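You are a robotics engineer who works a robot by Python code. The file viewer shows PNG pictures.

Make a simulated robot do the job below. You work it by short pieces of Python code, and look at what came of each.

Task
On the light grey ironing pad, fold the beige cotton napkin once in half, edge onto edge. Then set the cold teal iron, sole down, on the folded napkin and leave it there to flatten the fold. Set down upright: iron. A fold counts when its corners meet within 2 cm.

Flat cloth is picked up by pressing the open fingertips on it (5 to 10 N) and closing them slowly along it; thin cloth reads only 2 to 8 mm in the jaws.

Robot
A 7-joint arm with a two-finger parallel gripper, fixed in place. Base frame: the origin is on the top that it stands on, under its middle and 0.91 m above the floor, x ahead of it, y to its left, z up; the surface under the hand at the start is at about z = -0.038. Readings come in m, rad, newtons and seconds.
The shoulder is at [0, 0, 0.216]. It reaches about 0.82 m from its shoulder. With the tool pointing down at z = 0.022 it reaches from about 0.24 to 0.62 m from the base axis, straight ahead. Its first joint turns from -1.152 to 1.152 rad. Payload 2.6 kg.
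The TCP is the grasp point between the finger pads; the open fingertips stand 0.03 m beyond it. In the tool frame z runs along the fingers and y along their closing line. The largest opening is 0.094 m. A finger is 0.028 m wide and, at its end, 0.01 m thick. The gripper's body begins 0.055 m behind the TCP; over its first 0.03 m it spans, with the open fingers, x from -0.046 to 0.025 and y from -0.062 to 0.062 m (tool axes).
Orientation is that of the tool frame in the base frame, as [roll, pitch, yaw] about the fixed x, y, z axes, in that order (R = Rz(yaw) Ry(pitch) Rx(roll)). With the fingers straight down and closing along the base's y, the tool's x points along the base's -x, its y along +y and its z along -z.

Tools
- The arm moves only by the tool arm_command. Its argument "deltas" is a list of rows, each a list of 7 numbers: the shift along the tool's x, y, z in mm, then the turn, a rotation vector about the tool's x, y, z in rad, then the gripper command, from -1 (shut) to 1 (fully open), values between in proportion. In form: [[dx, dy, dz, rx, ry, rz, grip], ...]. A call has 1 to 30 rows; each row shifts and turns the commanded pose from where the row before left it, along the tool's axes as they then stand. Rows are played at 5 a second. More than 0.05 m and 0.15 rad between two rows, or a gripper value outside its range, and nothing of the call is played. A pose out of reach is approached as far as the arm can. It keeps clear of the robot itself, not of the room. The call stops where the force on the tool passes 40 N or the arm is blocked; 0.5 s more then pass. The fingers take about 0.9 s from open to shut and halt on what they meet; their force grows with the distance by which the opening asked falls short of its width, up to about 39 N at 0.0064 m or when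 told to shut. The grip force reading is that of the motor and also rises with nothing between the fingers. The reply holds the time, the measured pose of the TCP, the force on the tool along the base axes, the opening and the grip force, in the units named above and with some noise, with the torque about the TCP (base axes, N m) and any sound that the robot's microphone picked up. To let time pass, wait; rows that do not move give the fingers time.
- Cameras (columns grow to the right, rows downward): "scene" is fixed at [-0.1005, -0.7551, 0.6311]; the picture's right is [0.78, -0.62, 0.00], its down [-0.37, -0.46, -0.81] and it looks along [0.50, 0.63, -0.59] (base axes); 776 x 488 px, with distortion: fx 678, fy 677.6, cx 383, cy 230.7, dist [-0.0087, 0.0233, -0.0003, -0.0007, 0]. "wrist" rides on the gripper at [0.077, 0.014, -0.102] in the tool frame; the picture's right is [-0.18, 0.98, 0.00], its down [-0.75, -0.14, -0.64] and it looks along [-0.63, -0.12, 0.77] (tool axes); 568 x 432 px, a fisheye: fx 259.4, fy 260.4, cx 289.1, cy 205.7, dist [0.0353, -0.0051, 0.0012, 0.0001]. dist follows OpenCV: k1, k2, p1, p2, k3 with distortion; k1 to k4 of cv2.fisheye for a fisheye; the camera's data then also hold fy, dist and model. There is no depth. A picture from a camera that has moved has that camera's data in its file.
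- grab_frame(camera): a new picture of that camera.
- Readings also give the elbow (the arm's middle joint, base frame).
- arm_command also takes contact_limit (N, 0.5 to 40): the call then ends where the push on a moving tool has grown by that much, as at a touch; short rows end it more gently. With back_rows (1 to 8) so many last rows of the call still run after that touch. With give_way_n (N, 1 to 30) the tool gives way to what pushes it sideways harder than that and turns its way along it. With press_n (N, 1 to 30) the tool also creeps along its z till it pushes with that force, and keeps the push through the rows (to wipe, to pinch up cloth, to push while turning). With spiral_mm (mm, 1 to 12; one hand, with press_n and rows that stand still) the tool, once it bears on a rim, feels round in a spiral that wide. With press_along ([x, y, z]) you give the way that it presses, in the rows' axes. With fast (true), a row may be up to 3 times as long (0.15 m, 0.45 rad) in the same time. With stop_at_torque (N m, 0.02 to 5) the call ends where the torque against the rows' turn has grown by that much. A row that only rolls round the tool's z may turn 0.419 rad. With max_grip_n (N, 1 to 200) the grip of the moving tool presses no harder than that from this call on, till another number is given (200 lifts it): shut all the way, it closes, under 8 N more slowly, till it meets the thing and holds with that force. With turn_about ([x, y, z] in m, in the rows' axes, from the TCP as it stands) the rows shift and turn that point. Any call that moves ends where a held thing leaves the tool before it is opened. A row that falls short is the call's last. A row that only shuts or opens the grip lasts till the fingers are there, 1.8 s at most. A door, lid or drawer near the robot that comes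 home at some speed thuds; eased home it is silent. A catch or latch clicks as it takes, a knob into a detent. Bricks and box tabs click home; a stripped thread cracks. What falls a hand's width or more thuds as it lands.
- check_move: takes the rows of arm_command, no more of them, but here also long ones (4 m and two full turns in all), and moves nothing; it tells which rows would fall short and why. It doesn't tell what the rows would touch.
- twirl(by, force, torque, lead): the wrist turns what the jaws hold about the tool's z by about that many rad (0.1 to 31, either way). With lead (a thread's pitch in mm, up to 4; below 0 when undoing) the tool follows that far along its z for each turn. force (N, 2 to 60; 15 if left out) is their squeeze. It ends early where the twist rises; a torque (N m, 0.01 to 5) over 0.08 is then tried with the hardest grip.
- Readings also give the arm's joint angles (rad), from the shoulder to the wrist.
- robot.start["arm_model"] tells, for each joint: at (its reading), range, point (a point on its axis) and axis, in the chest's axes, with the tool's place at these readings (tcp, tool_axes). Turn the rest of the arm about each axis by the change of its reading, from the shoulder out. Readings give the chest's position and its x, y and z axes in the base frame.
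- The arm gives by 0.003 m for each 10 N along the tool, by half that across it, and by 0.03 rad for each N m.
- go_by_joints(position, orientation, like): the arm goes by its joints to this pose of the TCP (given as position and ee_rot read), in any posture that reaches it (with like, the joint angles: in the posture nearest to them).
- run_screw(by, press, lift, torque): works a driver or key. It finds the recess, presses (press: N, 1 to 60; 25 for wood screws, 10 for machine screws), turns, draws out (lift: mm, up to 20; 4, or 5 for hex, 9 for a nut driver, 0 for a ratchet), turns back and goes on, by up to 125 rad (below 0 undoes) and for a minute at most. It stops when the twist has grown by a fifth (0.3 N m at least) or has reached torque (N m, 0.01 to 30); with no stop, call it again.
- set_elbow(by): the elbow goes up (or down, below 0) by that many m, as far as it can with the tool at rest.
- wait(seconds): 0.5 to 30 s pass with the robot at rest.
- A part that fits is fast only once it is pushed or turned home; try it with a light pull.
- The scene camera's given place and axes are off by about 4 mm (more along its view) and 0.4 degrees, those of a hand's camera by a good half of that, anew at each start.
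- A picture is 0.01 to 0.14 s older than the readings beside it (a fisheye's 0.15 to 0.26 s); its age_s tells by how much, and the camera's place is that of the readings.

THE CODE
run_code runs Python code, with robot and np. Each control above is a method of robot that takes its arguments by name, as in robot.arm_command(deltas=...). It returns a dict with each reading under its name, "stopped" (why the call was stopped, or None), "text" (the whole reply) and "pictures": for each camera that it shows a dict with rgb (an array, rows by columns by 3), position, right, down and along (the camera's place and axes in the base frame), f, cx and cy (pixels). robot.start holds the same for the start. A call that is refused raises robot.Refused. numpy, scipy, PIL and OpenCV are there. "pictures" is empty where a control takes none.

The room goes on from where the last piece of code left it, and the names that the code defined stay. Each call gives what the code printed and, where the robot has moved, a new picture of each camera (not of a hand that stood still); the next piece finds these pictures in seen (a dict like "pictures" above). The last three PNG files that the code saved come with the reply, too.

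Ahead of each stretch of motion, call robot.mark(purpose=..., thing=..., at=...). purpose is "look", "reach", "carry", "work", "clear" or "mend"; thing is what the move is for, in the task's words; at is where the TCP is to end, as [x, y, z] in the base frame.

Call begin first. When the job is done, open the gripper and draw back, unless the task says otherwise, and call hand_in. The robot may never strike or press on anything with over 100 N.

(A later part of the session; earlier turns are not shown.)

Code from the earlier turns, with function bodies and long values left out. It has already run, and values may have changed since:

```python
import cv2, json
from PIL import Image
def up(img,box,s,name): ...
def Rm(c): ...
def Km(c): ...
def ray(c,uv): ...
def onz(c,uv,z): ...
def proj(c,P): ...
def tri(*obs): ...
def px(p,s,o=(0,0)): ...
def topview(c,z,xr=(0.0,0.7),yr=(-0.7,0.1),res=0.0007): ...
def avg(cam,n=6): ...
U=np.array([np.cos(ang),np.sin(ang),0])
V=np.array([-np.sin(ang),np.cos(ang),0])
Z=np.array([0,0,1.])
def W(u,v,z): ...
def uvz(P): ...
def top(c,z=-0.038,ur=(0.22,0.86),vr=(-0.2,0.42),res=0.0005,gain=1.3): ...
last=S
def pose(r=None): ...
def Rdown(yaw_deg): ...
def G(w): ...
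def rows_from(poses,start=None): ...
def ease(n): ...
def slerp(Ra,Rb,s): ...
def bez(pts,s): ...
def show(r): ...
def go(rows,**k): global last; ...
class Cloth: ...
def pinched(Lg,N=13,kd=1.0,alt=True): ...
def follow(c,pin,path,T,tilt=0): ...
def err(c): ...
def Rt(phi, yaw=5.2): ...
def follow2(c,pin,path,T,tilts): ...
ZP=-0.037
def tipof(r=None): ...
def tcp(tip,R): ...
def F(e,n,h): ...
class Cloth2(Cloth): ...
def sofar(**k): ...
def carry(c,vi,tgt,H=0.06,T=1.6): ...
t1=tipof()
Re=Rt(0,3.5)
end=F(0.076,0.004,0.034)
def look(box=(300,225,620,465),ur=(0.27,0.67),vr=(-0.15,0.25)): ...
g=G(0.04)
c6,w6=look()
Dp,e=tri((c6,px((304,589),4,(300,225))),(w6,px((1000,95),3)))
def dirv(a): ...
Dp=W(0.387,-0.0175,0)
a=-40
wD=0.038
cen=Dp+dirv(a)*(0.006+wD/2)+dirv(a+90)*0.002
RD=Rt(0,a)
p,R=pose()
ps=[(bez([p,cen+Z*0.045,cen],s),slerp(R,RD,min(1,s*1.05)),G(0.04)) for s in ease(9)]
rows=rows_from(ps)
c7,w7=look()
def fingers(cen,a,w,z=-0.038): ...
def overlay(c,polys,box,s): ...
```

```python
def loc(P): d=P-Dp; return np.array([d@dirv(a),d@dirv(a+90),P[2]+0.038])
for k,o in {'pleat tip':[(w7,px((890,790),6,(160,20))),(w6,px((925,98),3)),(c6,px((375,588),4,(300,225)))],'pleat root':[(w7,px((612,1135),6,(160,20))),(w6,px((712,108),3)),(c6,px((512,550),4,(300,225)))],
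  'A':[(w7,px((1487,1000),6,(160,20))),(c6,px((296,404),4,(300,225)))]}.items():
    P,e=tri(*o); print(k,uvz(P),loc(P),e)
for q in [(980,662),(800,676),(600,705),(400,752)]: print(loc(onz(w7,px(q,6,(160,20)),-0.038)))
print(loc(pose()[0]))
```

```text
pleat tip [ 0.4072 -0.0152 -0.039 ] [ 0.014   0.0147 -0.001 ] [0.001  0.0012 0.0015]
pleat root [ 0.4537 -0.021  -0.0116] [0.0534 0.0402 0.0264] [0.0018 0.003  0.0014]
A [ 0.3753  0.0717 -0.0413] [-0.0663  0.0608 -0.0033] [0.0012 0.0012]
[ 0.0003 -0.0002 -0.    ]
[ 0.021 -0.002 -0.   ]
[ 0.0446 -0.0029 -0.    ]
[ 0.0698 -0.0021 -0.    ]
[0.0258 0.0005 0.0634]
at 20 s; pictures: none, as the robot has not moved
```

```python
def pinch(cen,R,w,f=6,zc=-0.007,n=8):
    g=G(w);p,_=pose();q=cen*[1,1,0]+Z*(zc+0.009)
    m=max(2,int(np.ceil(np.linalg.norm(q-p)/0.009)))
    go(rows_from([(bez([p,q*[1,1,0]+Z*(p[2]+q[2])/2,q],s),R,g) for s in np.arange(1,m+1)/m]+[(q-Z*0.003*i,R,g) for i in range(1,6)]),contact_limit=2.5)
    if last['stopped']:
        robot.mark(purpose='work',thing='beige cotton napkin',at=list(map(float,last['position'])))
        go([[0,0,0,0,0,0,g]]*3+[[0,0,0,0,0,0,G(x)] for x in np.linspace(w,0,n+1)[1:]]+[[0,0,0,0,0,0,-1]]*2,press_n=f)
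cen=Dp+dirv(a)*0.0255+dirv(a+90)*(-0.002)
pinch(cen,RD,0.04)
c8,w8=look(); up(w8['rgb'],(160,20,420,240),6,'c.png')
```

```text
stopped stopped in row 8: the force on the tool changed by as much as was asked; the commanded pose now lies on the row's line, as far along as the tool got t 22.5 uvz [ 0.4082 -0.0343 -0.0073] rot [3.14, 0.007, -3.02] F [-0.3, 0.0, 1.4] M [-0.02, -0.02, 0.01] w 0.0401 gf 0.0 q [0.81, 0.682, -0.035, 1.888, -0.117, 0.661, -1.171]
  > joints allow a turn about the tool's z of: [5.76, -2.094]
  > stopped in row 8: the force on the tool changed by as much as was asked; the commanded pose now lies on the row's line, as far along as the tool got
stopped None t 29.2 uvz [ 0.4083 -0.0344 -0.0077] rot [-3.141, 0.006, -3.013] F [0.1, 0.4, 5.7] M [-0.03, -0.05, -0.04] w 0.0021 gf 39.5 q [0.808, 0.682, -0.035, 1.89, -0.12, 0.656, -1.171]
  > mean force: [-0.14, 0.04, 5.71]
  > joints allow a turn about the tool's z of: [5.76, -2.094]
at 29 s; pictures: scene, wrist, a.png, b.png, c.png
```

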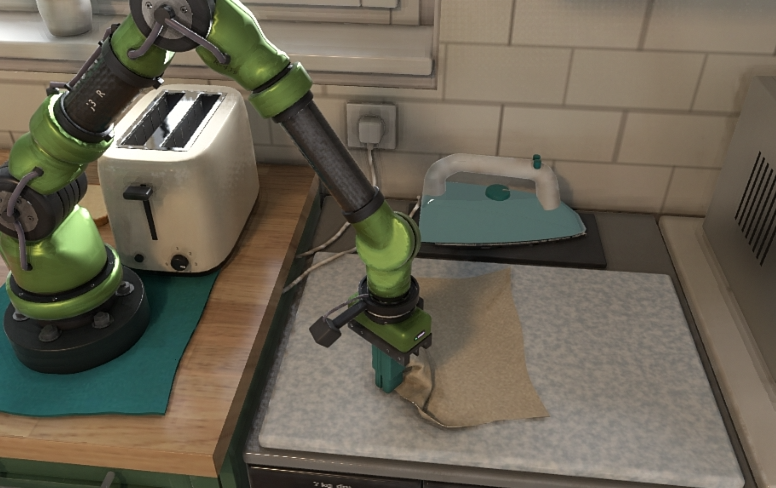

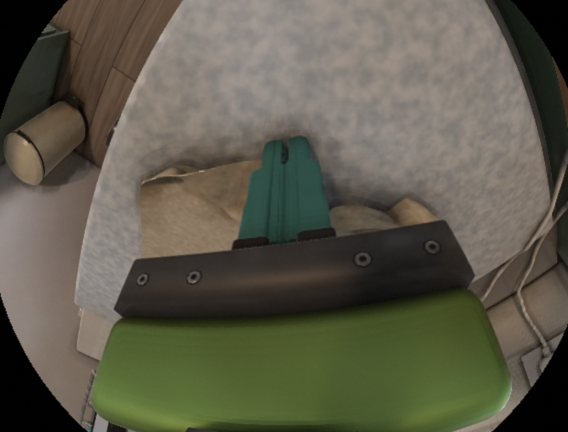

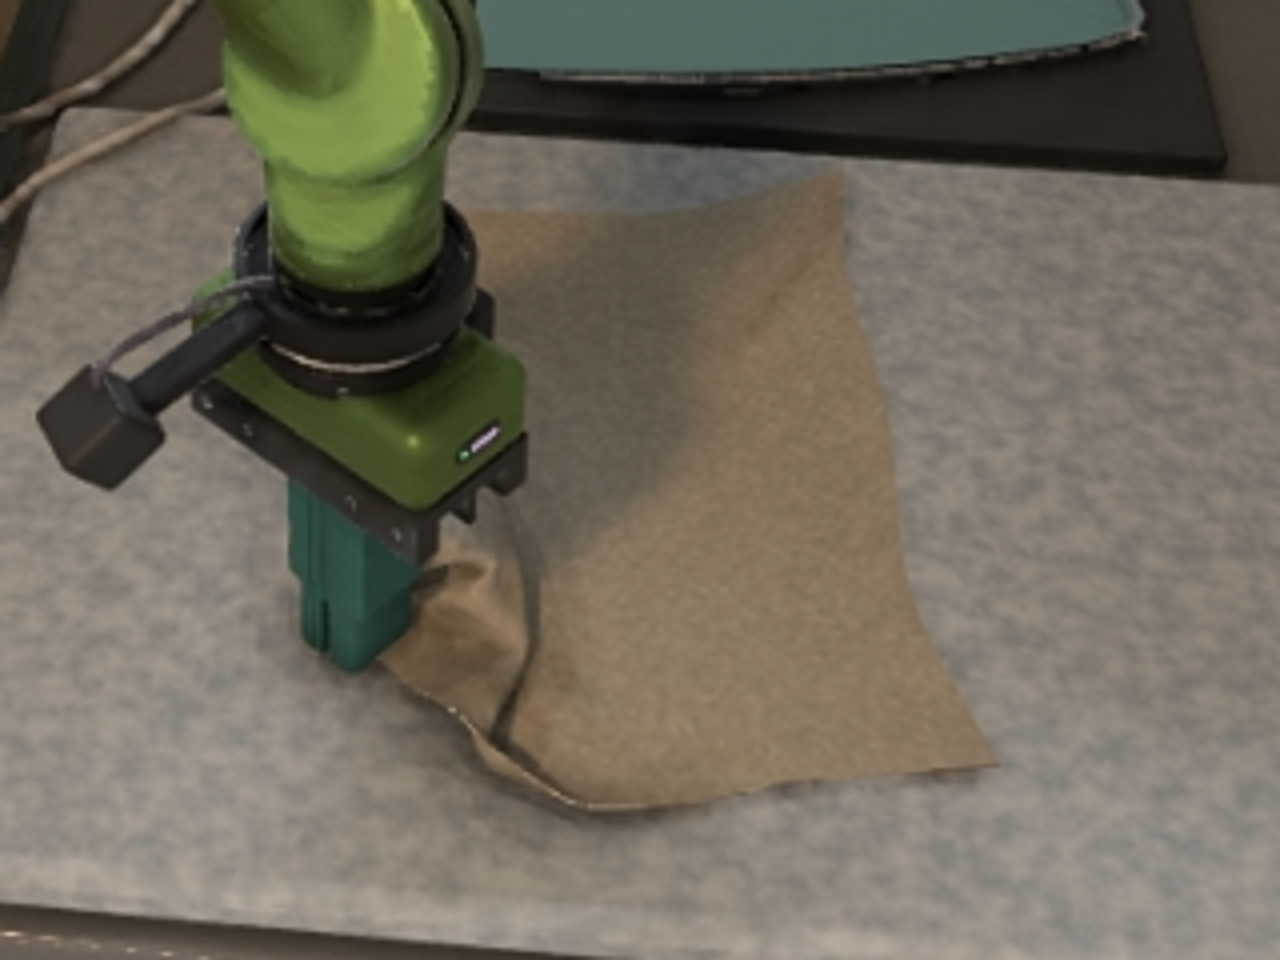

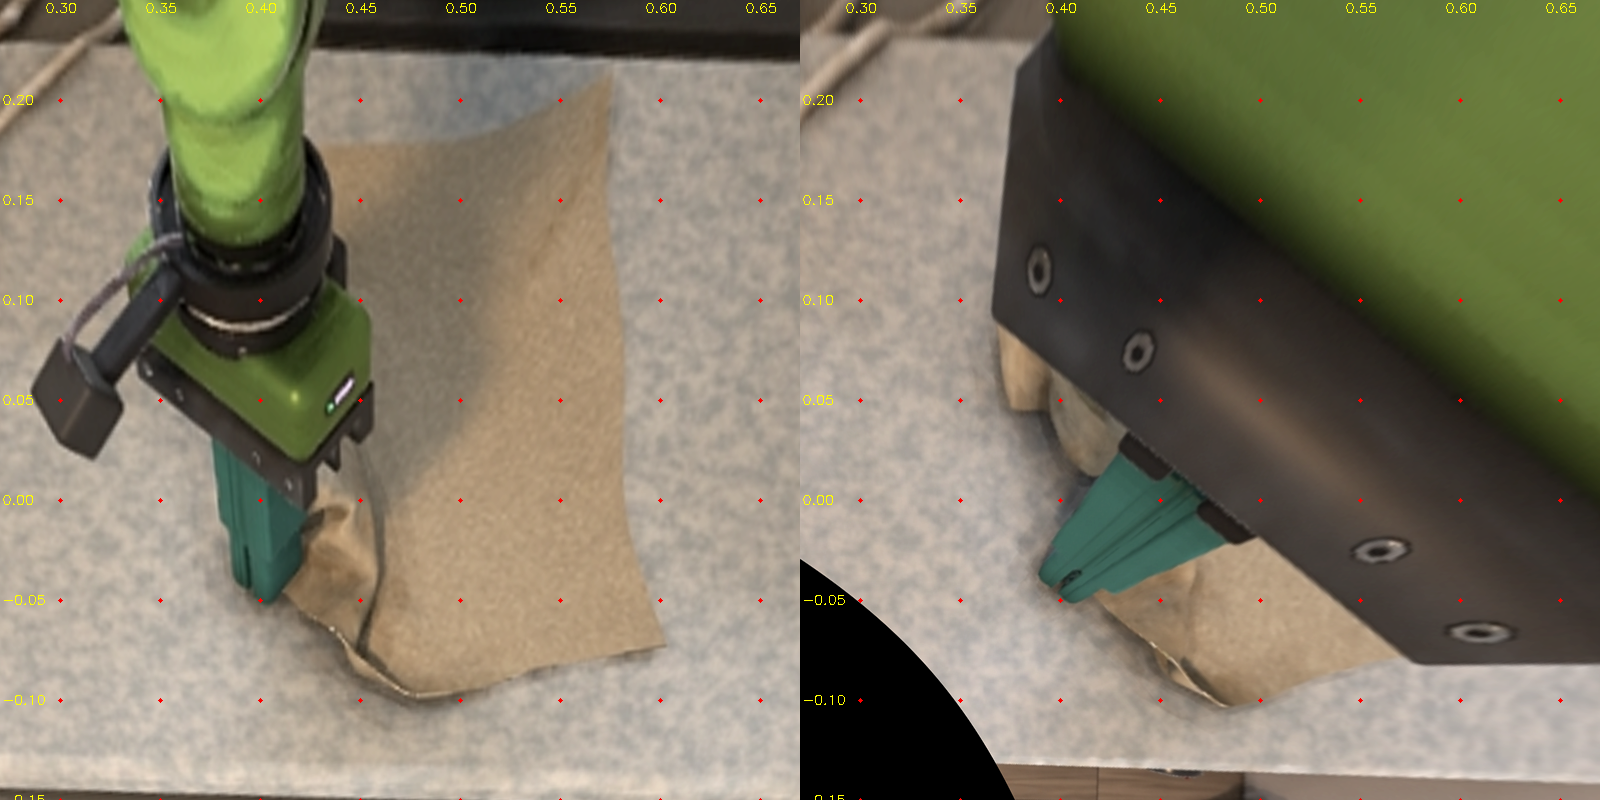

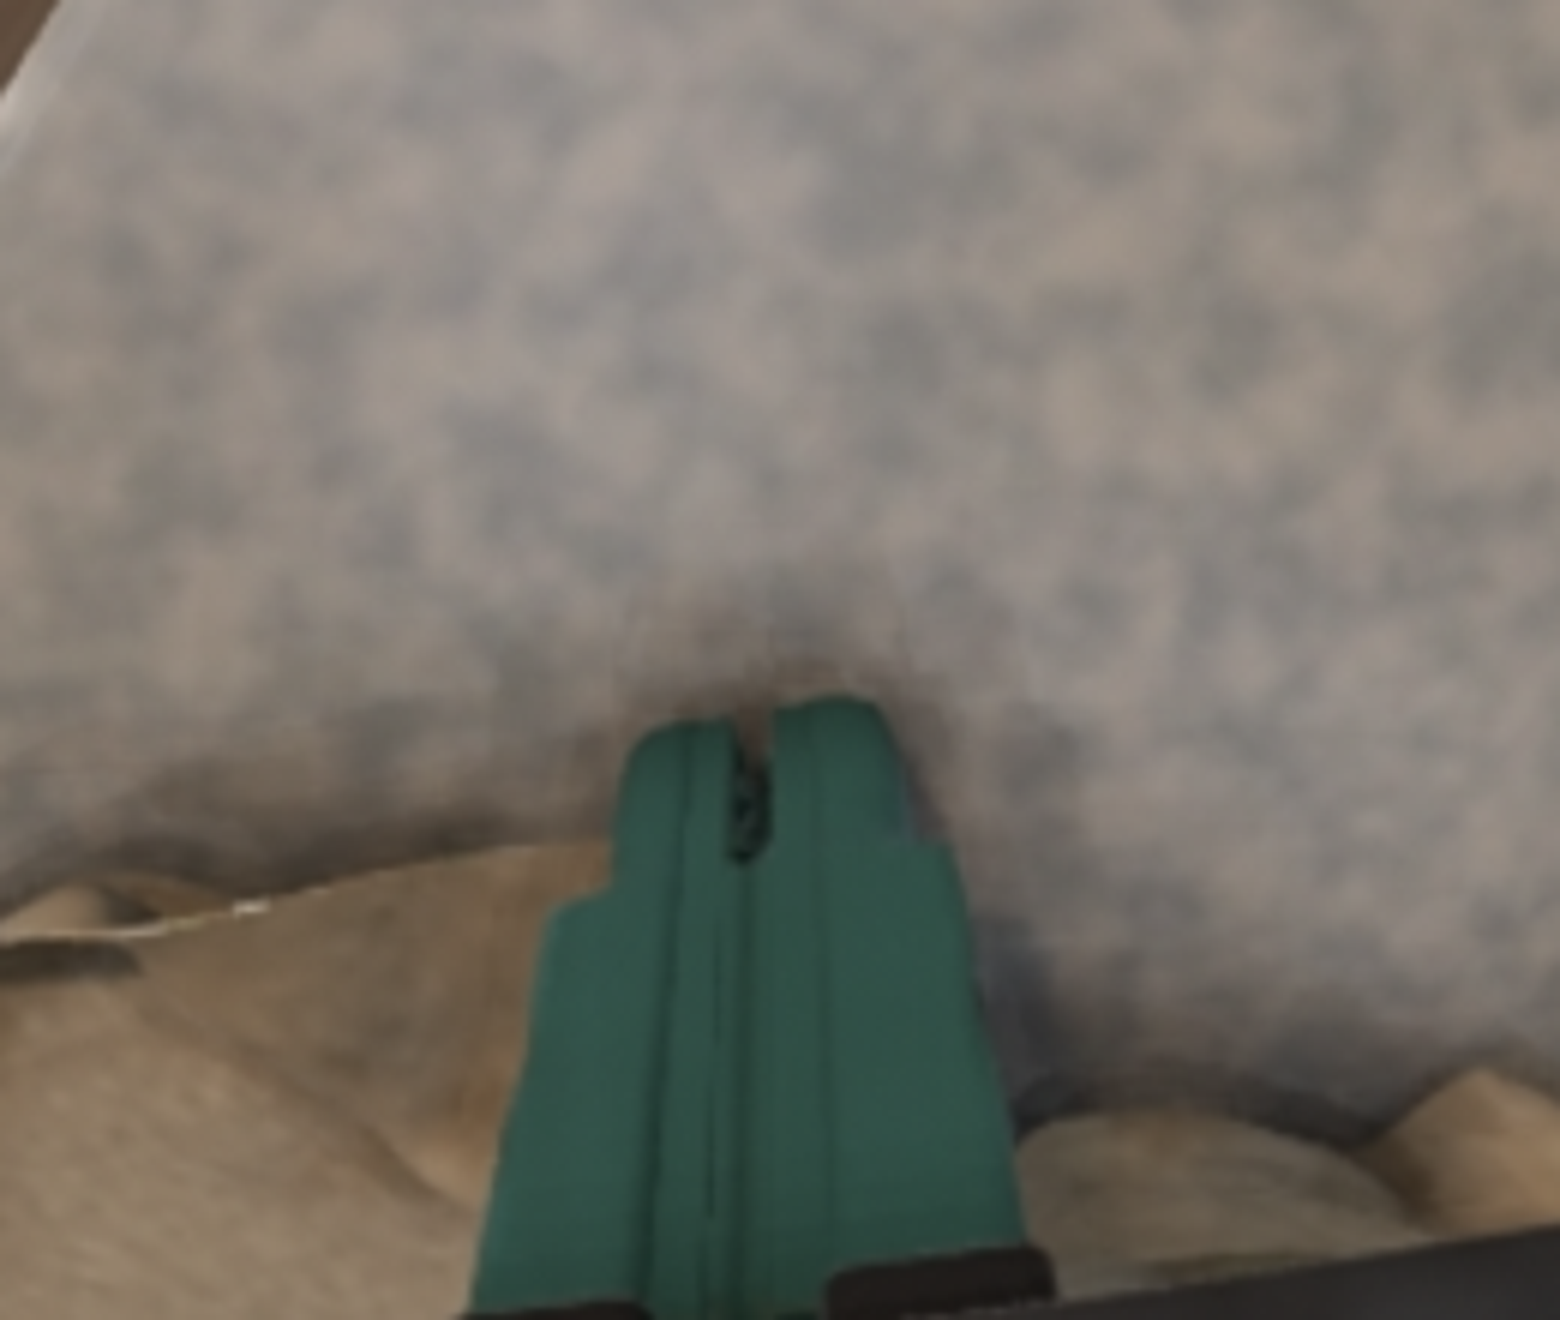

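```python
p,R=pose(); t1=tipof(); Re=Rt(8,8); end=W(0.535,-0.078,ZP+0.04)
robot.mark(purpose='work',thing='beige cotton napkin',at=list(map(float,tcp(W(0.557,-0.081,ZP+0.012),Re))))
ps=[]
for s in ease(11):
    Q=slerp(R,Re,s); ps.append((tcp(bez([t1,W(0.41,-0.045,ZP+0.06),W(0.48,-0.075,ZP+0.075),end],s),Q),Q,-1))
rows=rows_from(ps); print(np.abs(np.array(rows)).max(0)); go(rows)
c9,w9=look()
```

```text
[ 2.2326 23.8307 14.3483  0.0192  0.009   0.1178  1.    ]
stopped None t 31.9 uvz [ 0.5364 -0.0786  0.0302] rot [2.999, 0.003, -2.19] F [-0.4, 0.4, 0.4] M [0.03, 0.01, -0.07] w 0.002 gf 39.3 q [0.93, 1.049, 0.096, 1.004, -0.546, 1.463, -2.201]
  > joints allow a turn about the tool's z of: [6.283, -0.873]
at 32 s; pictures: scene, wrist, a.png, b.png, c.png
```

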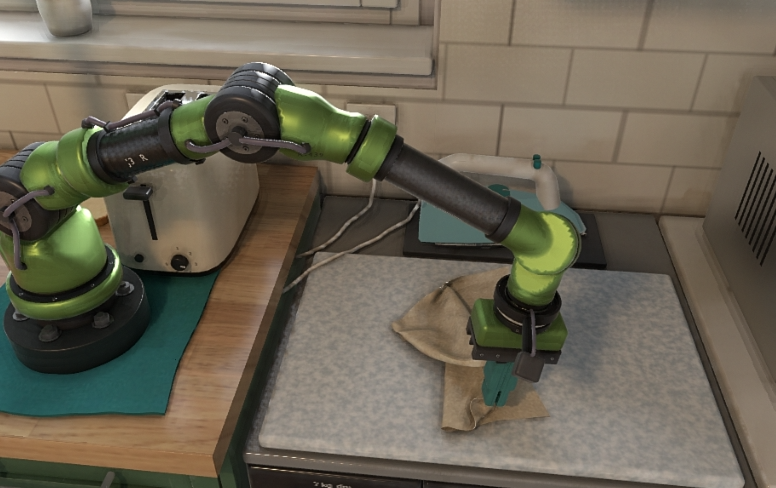

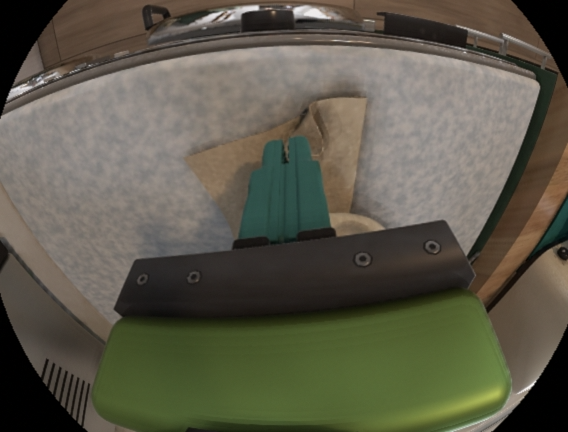

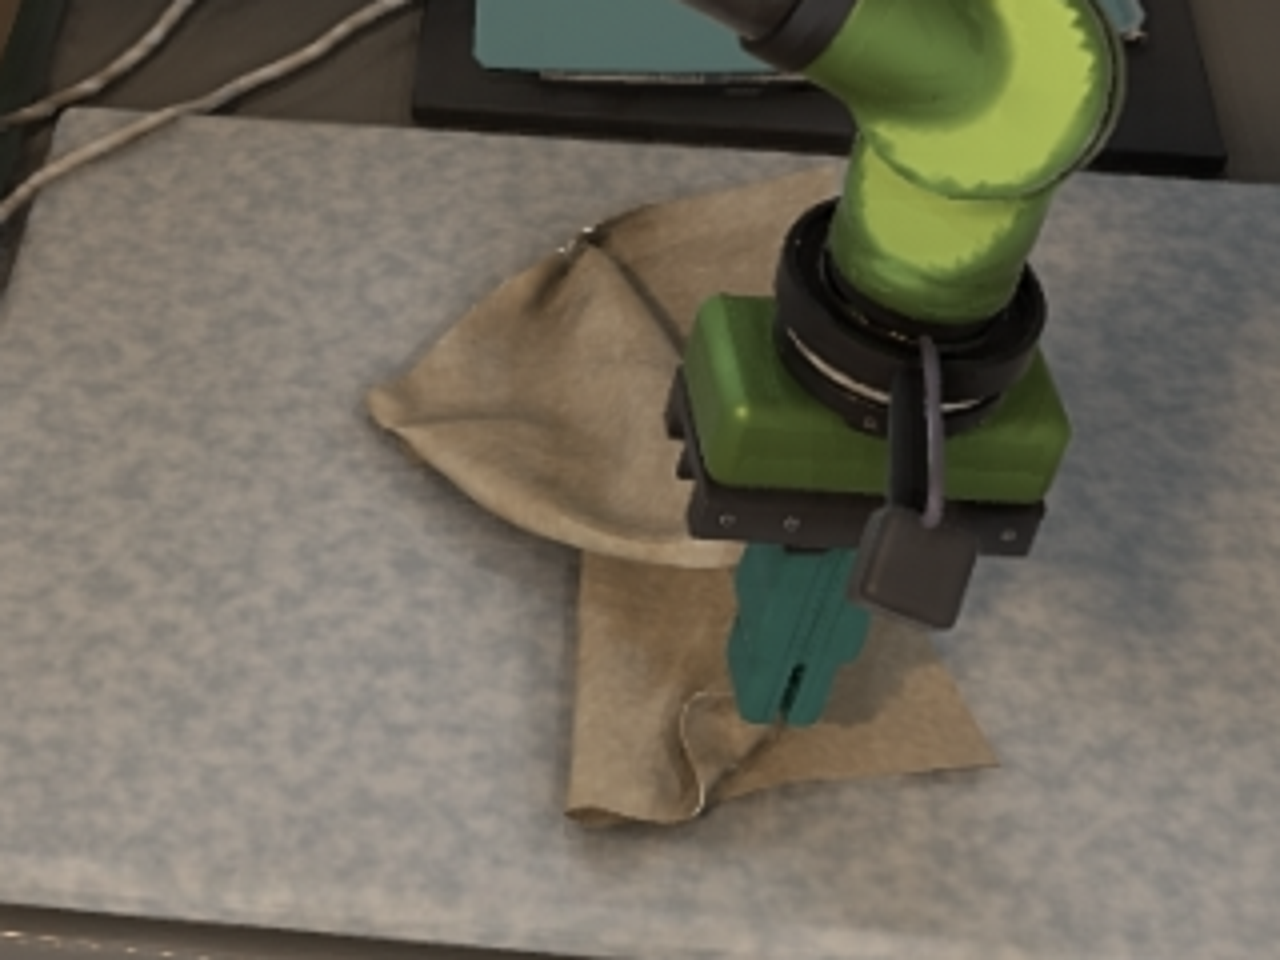

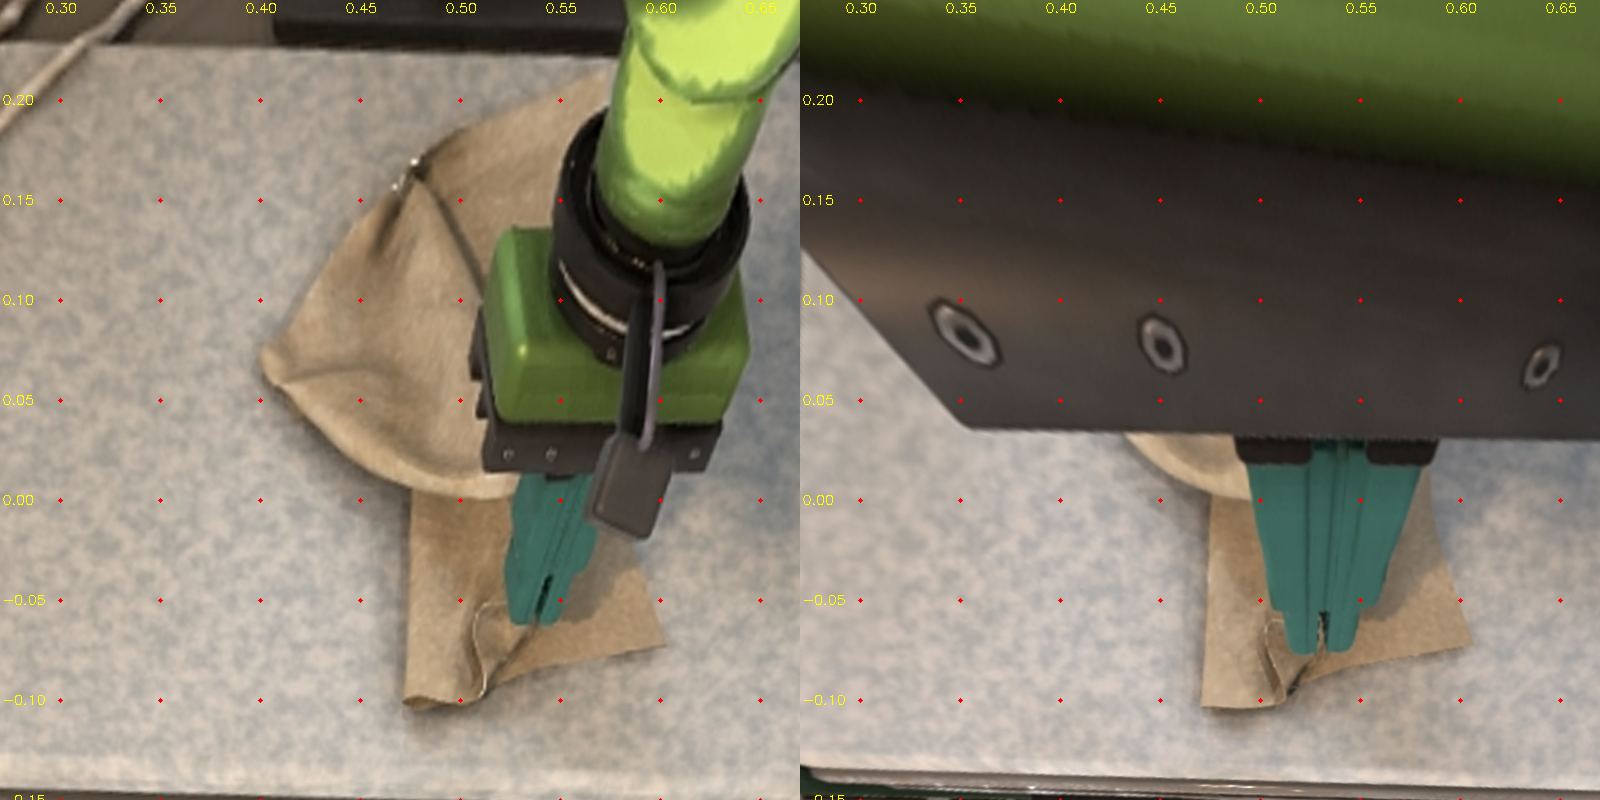

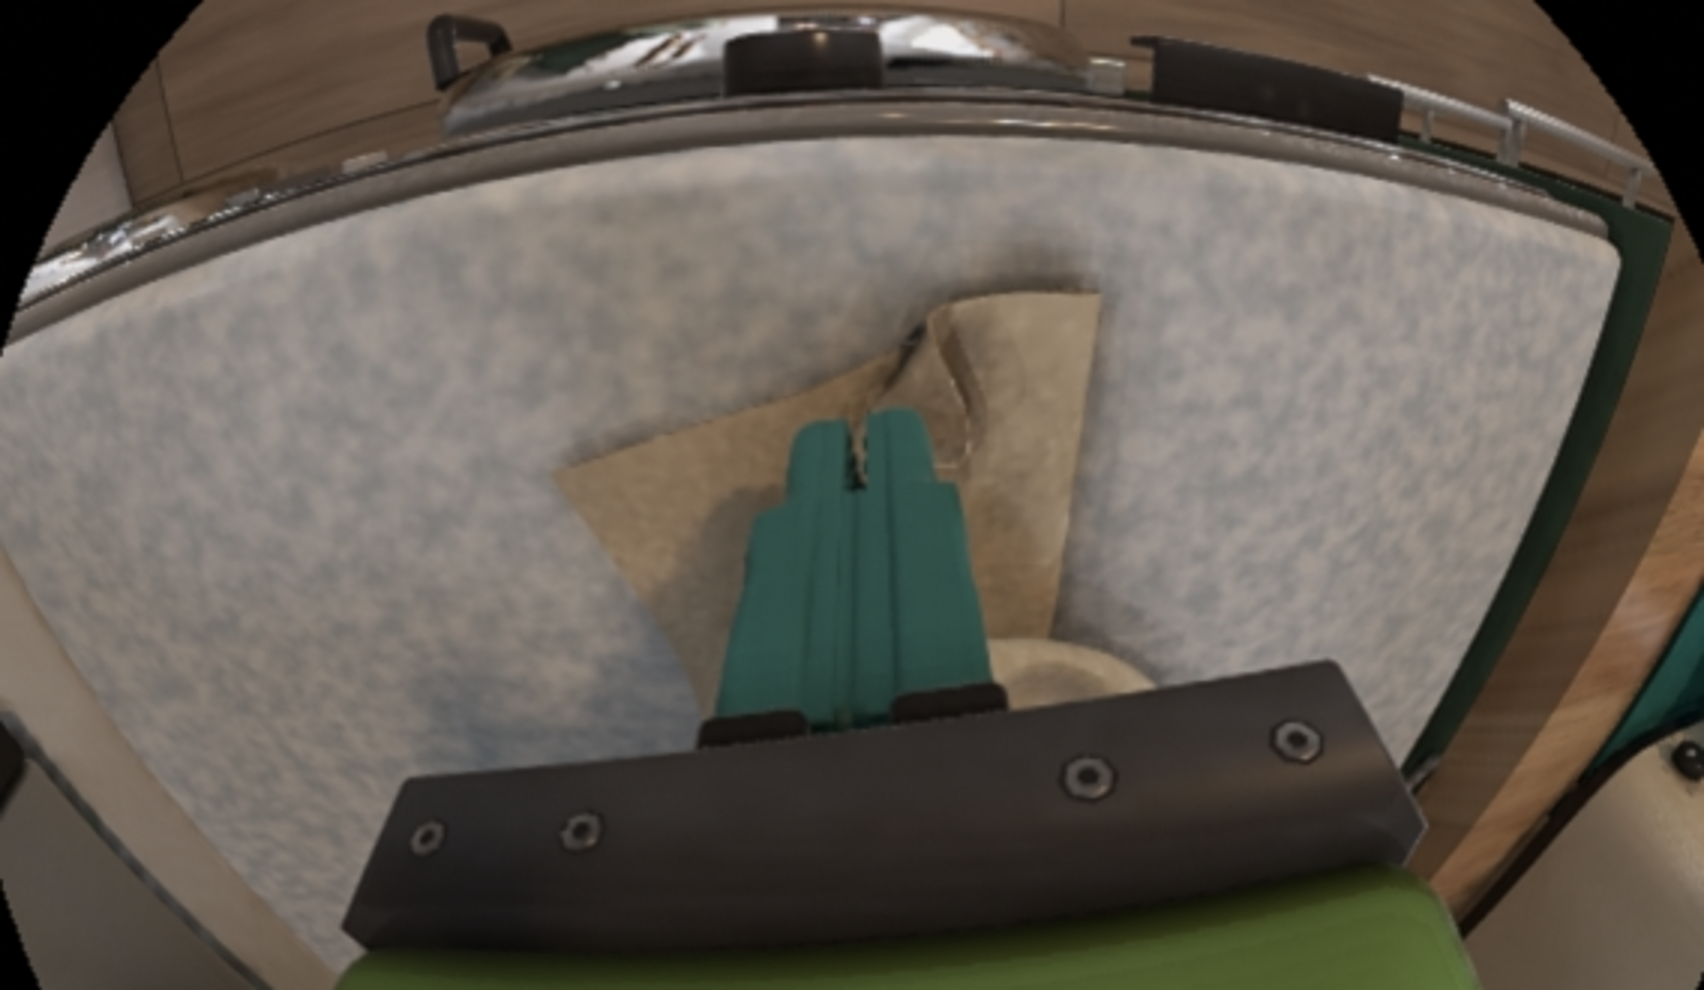

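```python
c9=avg('scene',10);w9=avg('wrist',10)
def enh(im,lo=40,g=1.8): return np.clip((im.astype(float)-lo)*g,0,255).astype(np.uint8)
up(enh(c9['rgb']),(430,360,560,440),10,'a.png');up(enh(w9['rgb']),(240,80,380,200),10,'b.png');up(enh(c9['rgb']),(380,262,520,375),10,'c.png')
print(uvz(tipof()))
for k,a_,b_ in [('crease',(567,812),(1100,294)),('kink',(700,810),(938,310)),('curl',(690,700),(965,462))]:
    P,e=tri((c9,px(a_,4,(300,225))),(w9,px(b_,3))); print(k,uvz(P),e)
```

```text
[ 0.5322 -0.079   0.0005]
crease [ 0.4719 -0.1037 -0.034 ] [0.0003 0.0003]
kink [ 0.5113 -0.1026 -0.0308] [0.0005 0.0005]
curl [ 0.508  -0.0698 -0.0203] [0.0001 0.0001]
at 32 s; pictures: a.png, b.png, c.png
```

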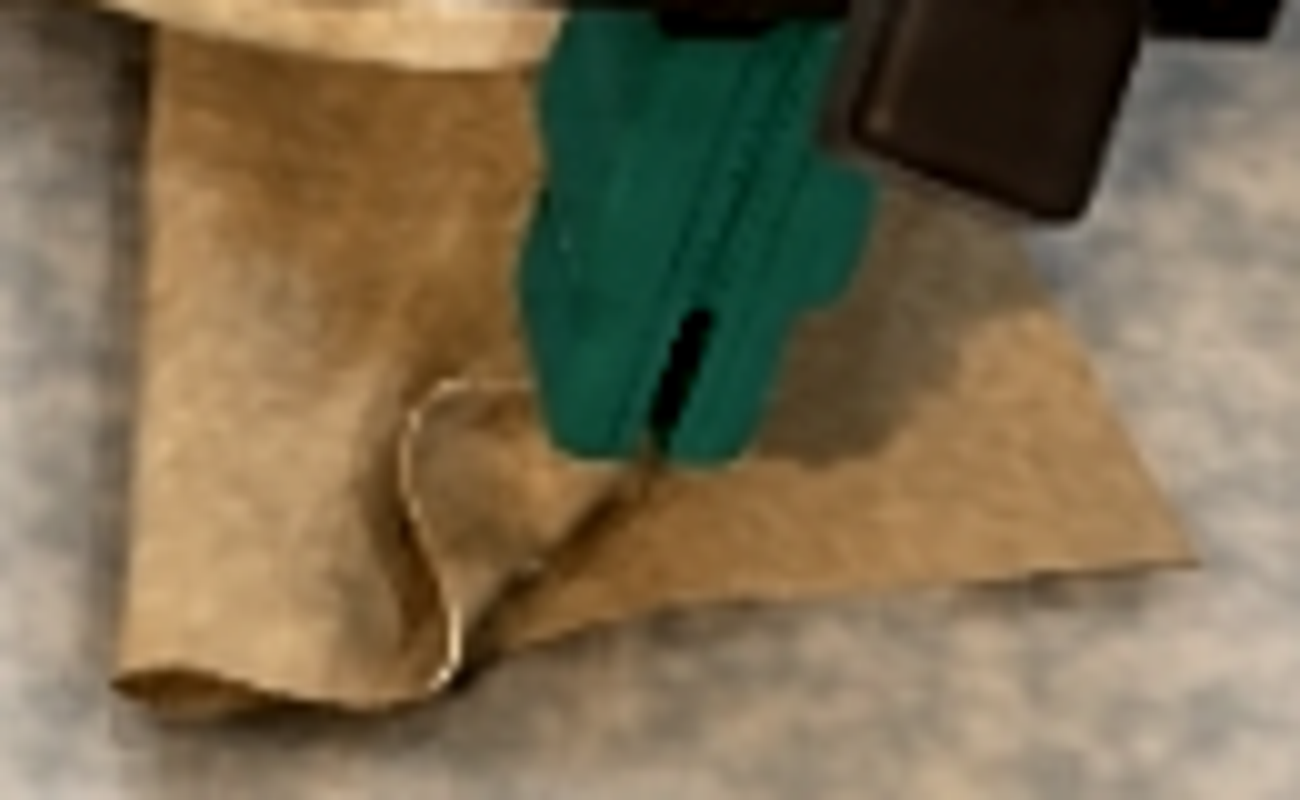

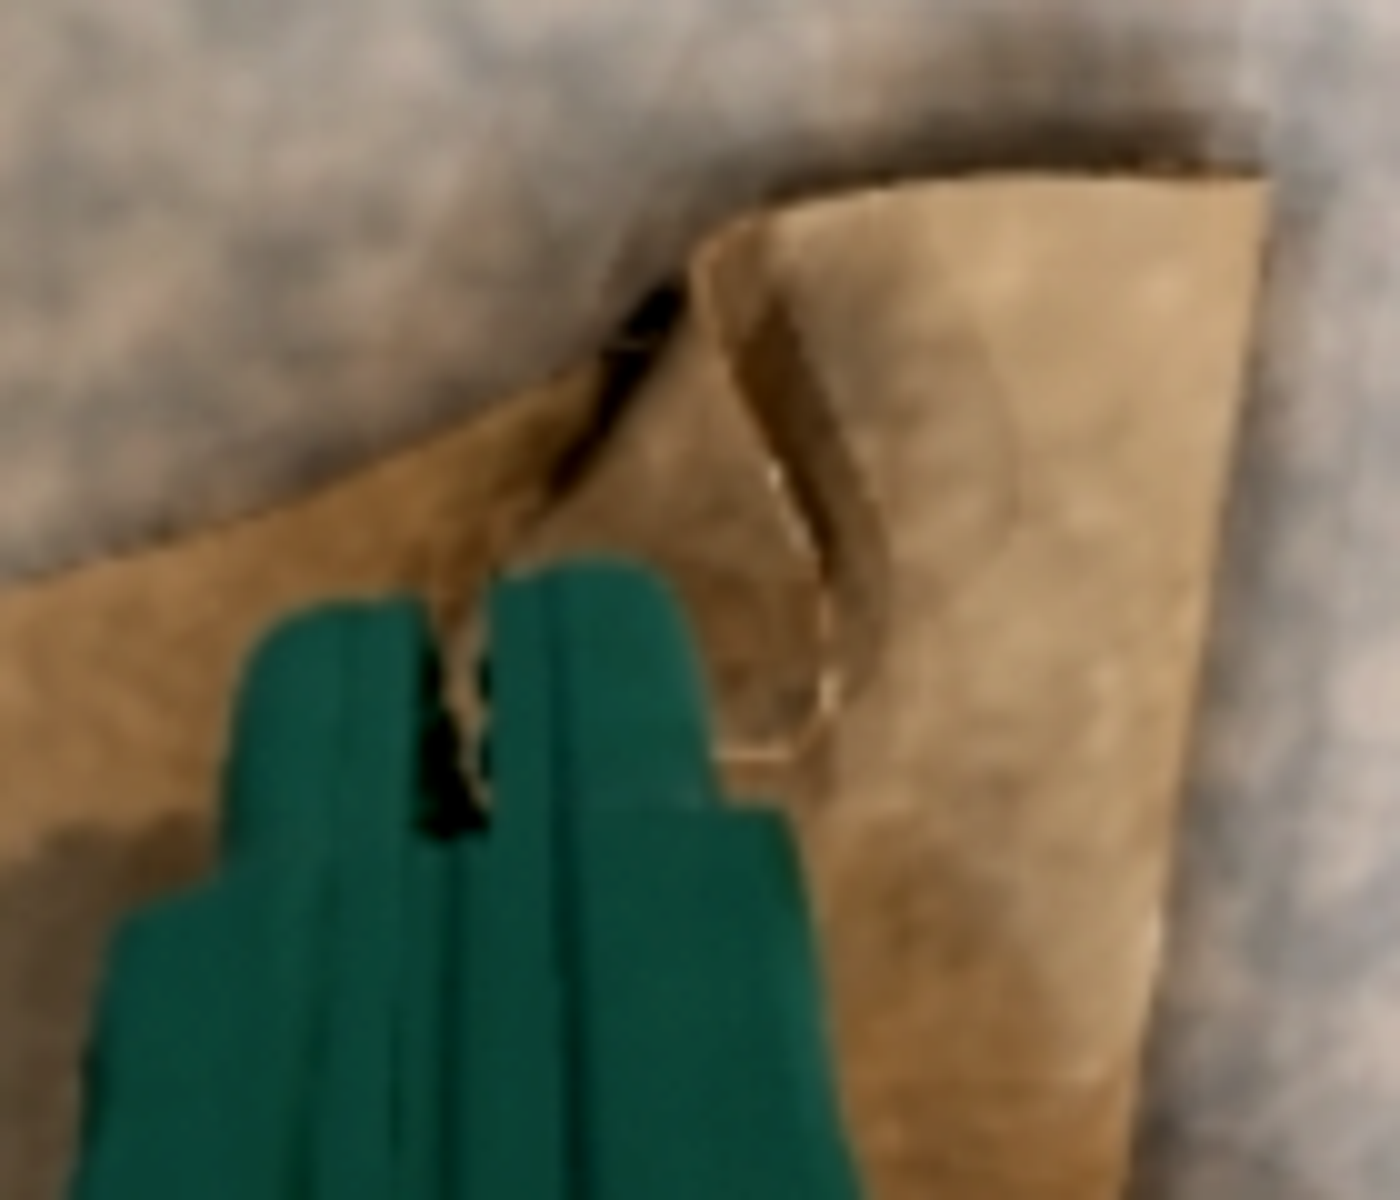

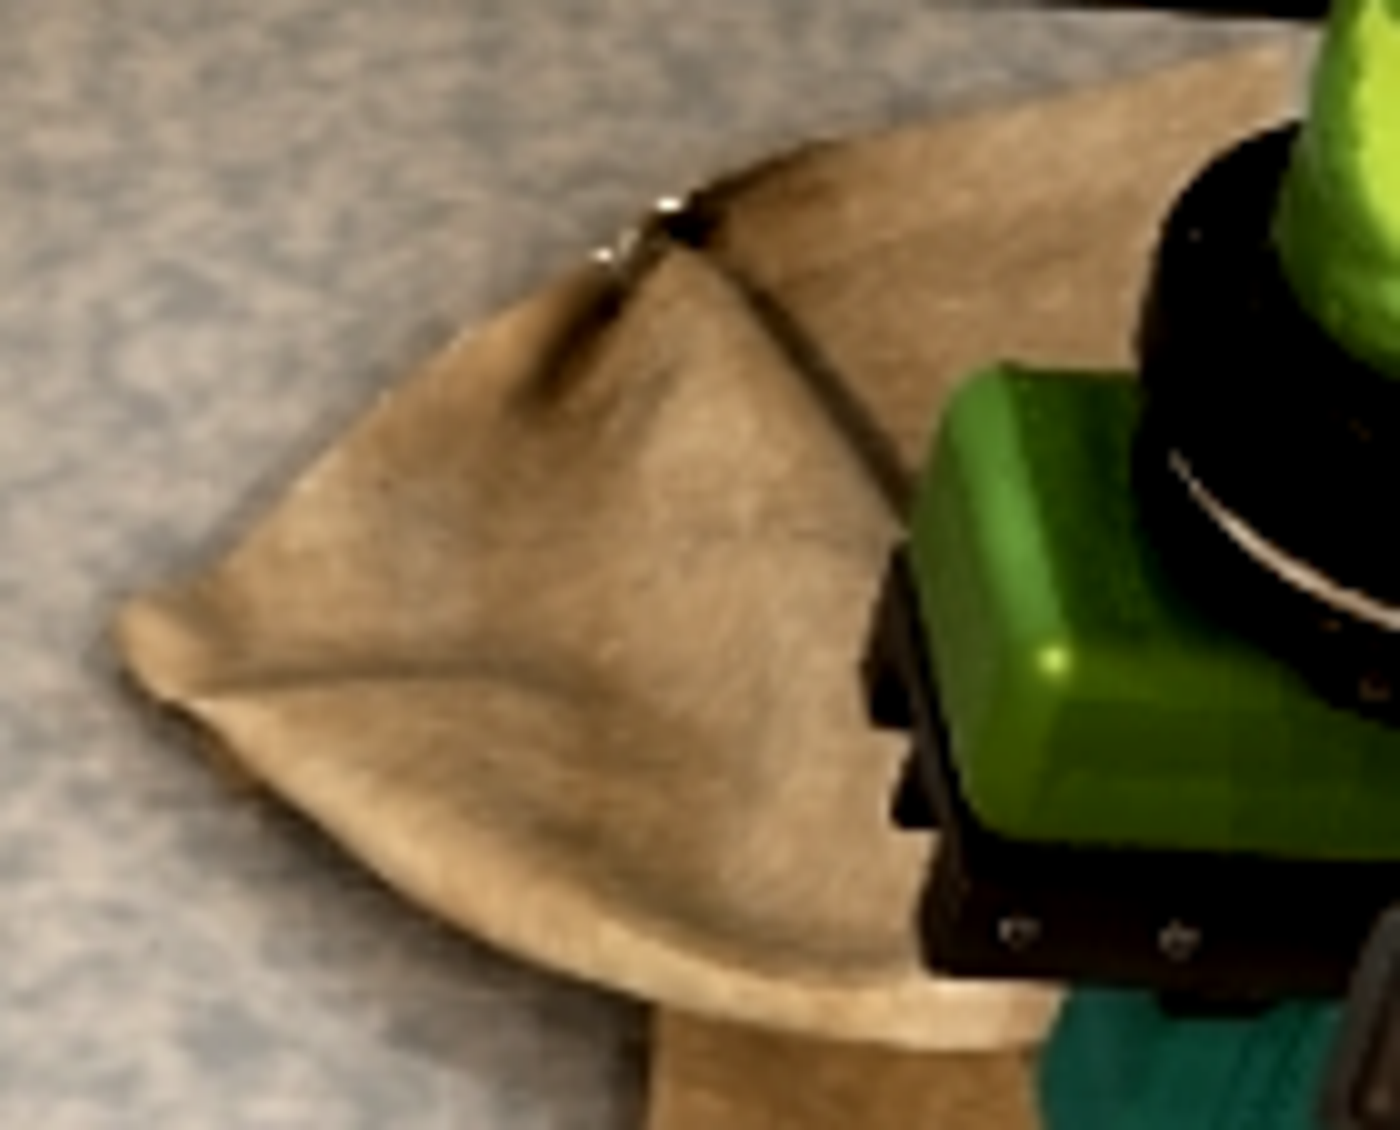

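```python
p,R=pose(); t1=tipof(); Re=Rt(8,8); end=W(0.555,-0.084,ZP+0.013)
robot.mark(purpose='work',thing='beige cotton napkin',at=list(map(float,tcp(end,Re))))
go(rows_from([(tcp(bez([t1,W(0.55,-0.084,ZP+0.028),end],s),Re),Re,-1) for s in ease(4)]))
c10=avg('scene',6);w10=avg('wrist',6)
up(enh(c10['rgb']),(430,360,560,440),10,'a.png');up(enh(w10['rgb']),(170,60,400,220),6,'b.png')
```

```text
stopped None t 33.1 uvz [ 0.5608 -0.0833  0.0064] rot [3.004, -0.006, -2.182] F [0.6, -0.7, 0.8] M [0.0, -0.01, -0.04] w 0.002 gf 38.3 q [0.916, 1.19, 0.084, 0.803, -0.572, 1.527, -2.241]
  > joints allow a turn about the tool's z of: [5.76, -0.873]
at 33 s; pictures: scene, wrist, a.png, b.png
```

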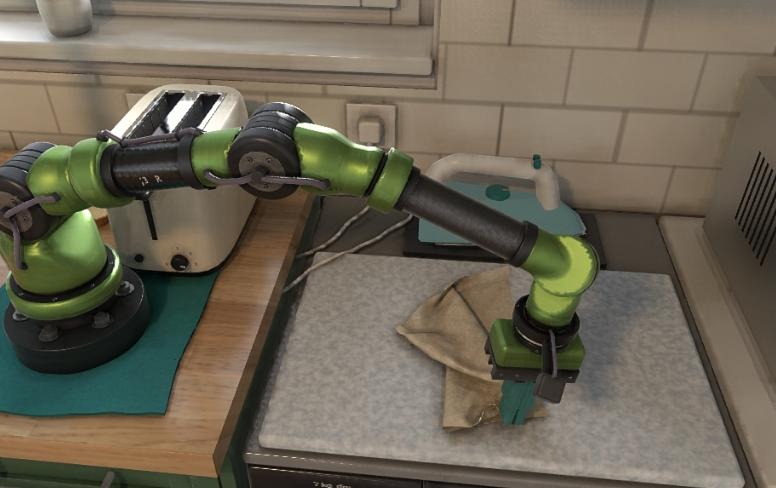

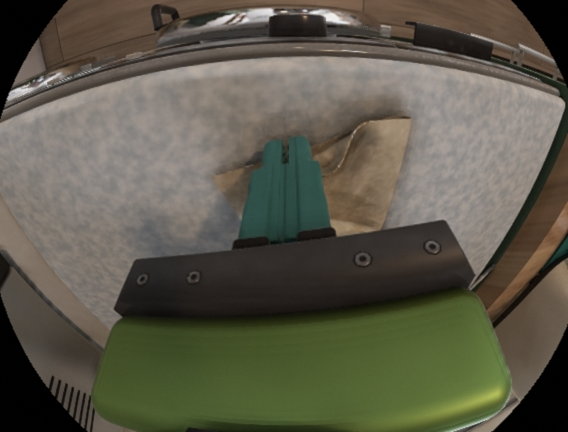

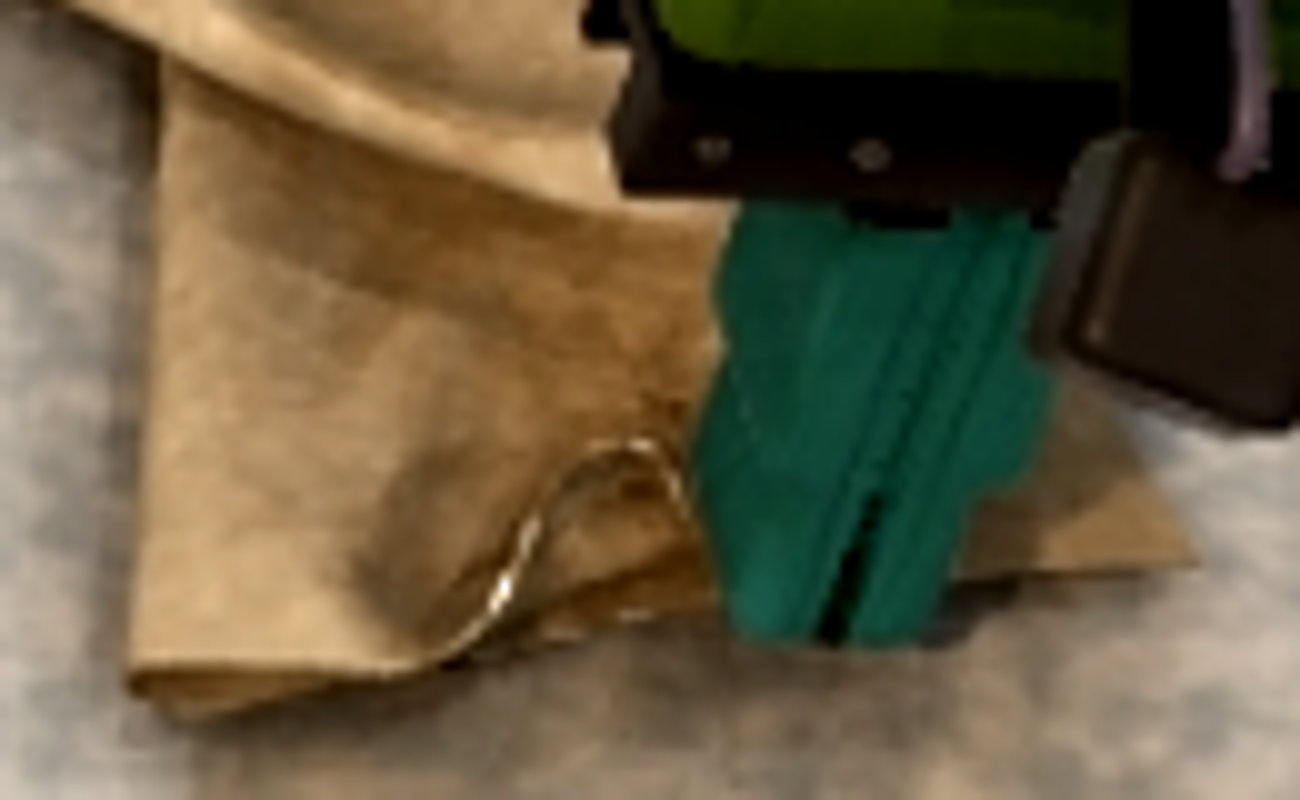

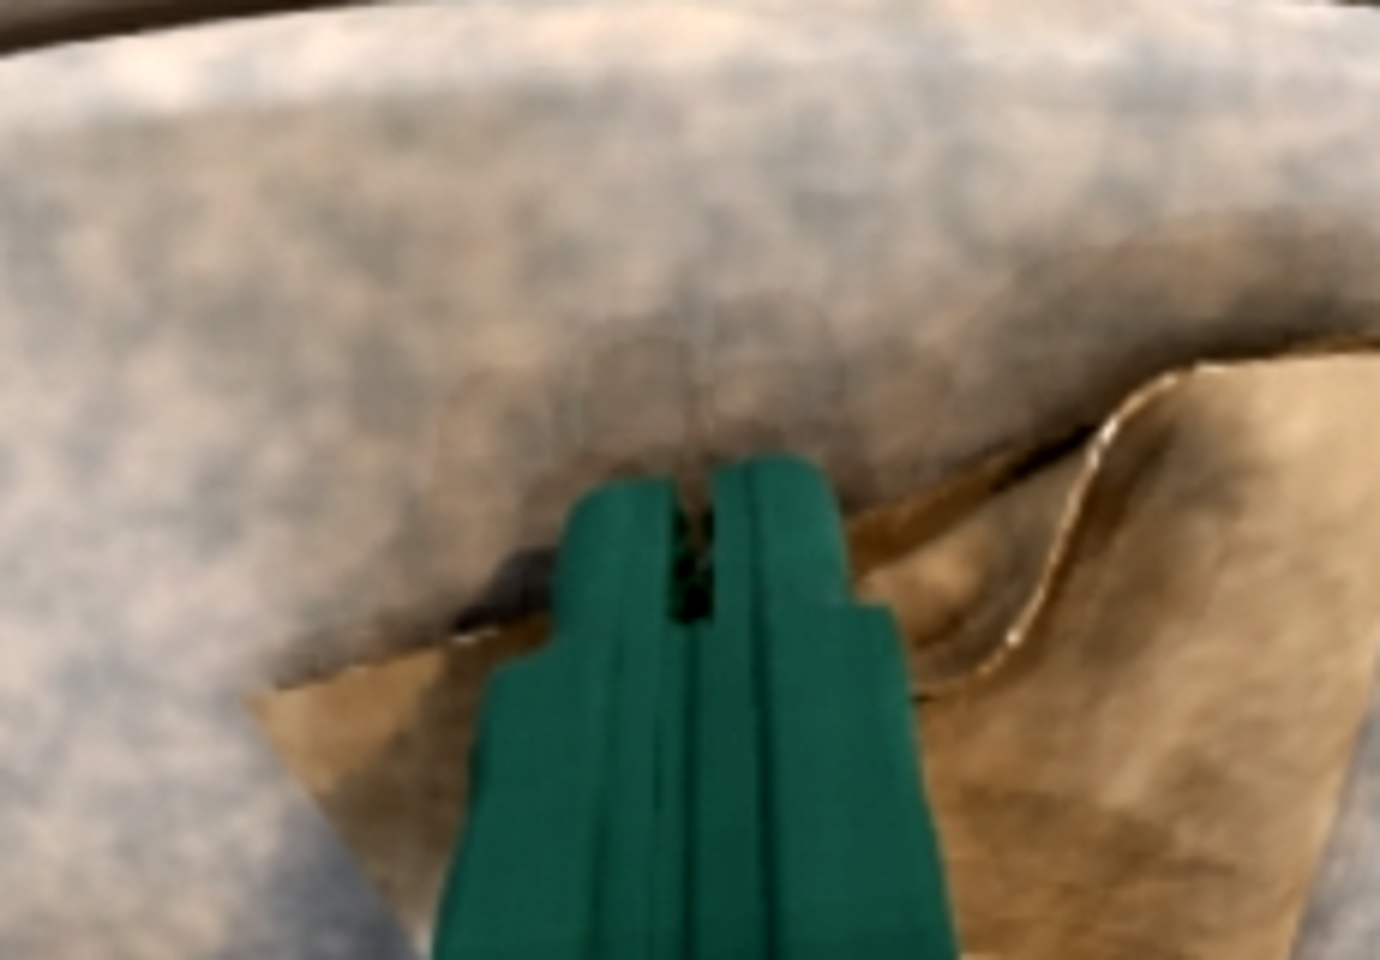

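```python
p,R=pose(); e8=dirv(8); tg=W(0.47,0.03,0.10)
robot.mark(purpose='clear',thing='beige cotton napkin',at=list(map(float,tg)))
ps=[(p,R,G(0.012)),(p+e8*0.007,R,G(0.028)),(p+e8*0.015+Z*0.003,R,G(0.044)),(p+e8*0.02+Z*0.012,R,G(0.044)),(p+e8*0.022+Z*0.028,R,G(0.044))]
q=ps[-1][0]; Re=Rt(0,-10)
ps+=[(bez([q,q+Z*0.06,tg],s),slerp(R,Re,s),G(0.044)) for s in np.sin(np.arange(1,7)/6*np.pi/2)]
rows=rows_from(ps); print(np.abs(np.array(rows)).max(0)); go(rows)
c11,w11=look()
```

```text
[26.9776 30.5225 26.3223  0.0351  0.0072  0.0814  0.7447]
stopped None t 36.2 uvz [0.4699 0.0326 0.1016] rot [-3.14, 0.002, -2.497] F [0.8, -1.2, -0.1] M [0.04, 0.03, 0.0] w 0.0443 gf 0.1 q [0.752, 0.606, 0.094, 1.574, -0.37, 1.127, -1.588]
  > joints allow a turn about the tool's z of: [6.283, -1.571]
at 36 s; pictures: scene, wrist, a.png, b.png, c.png
```

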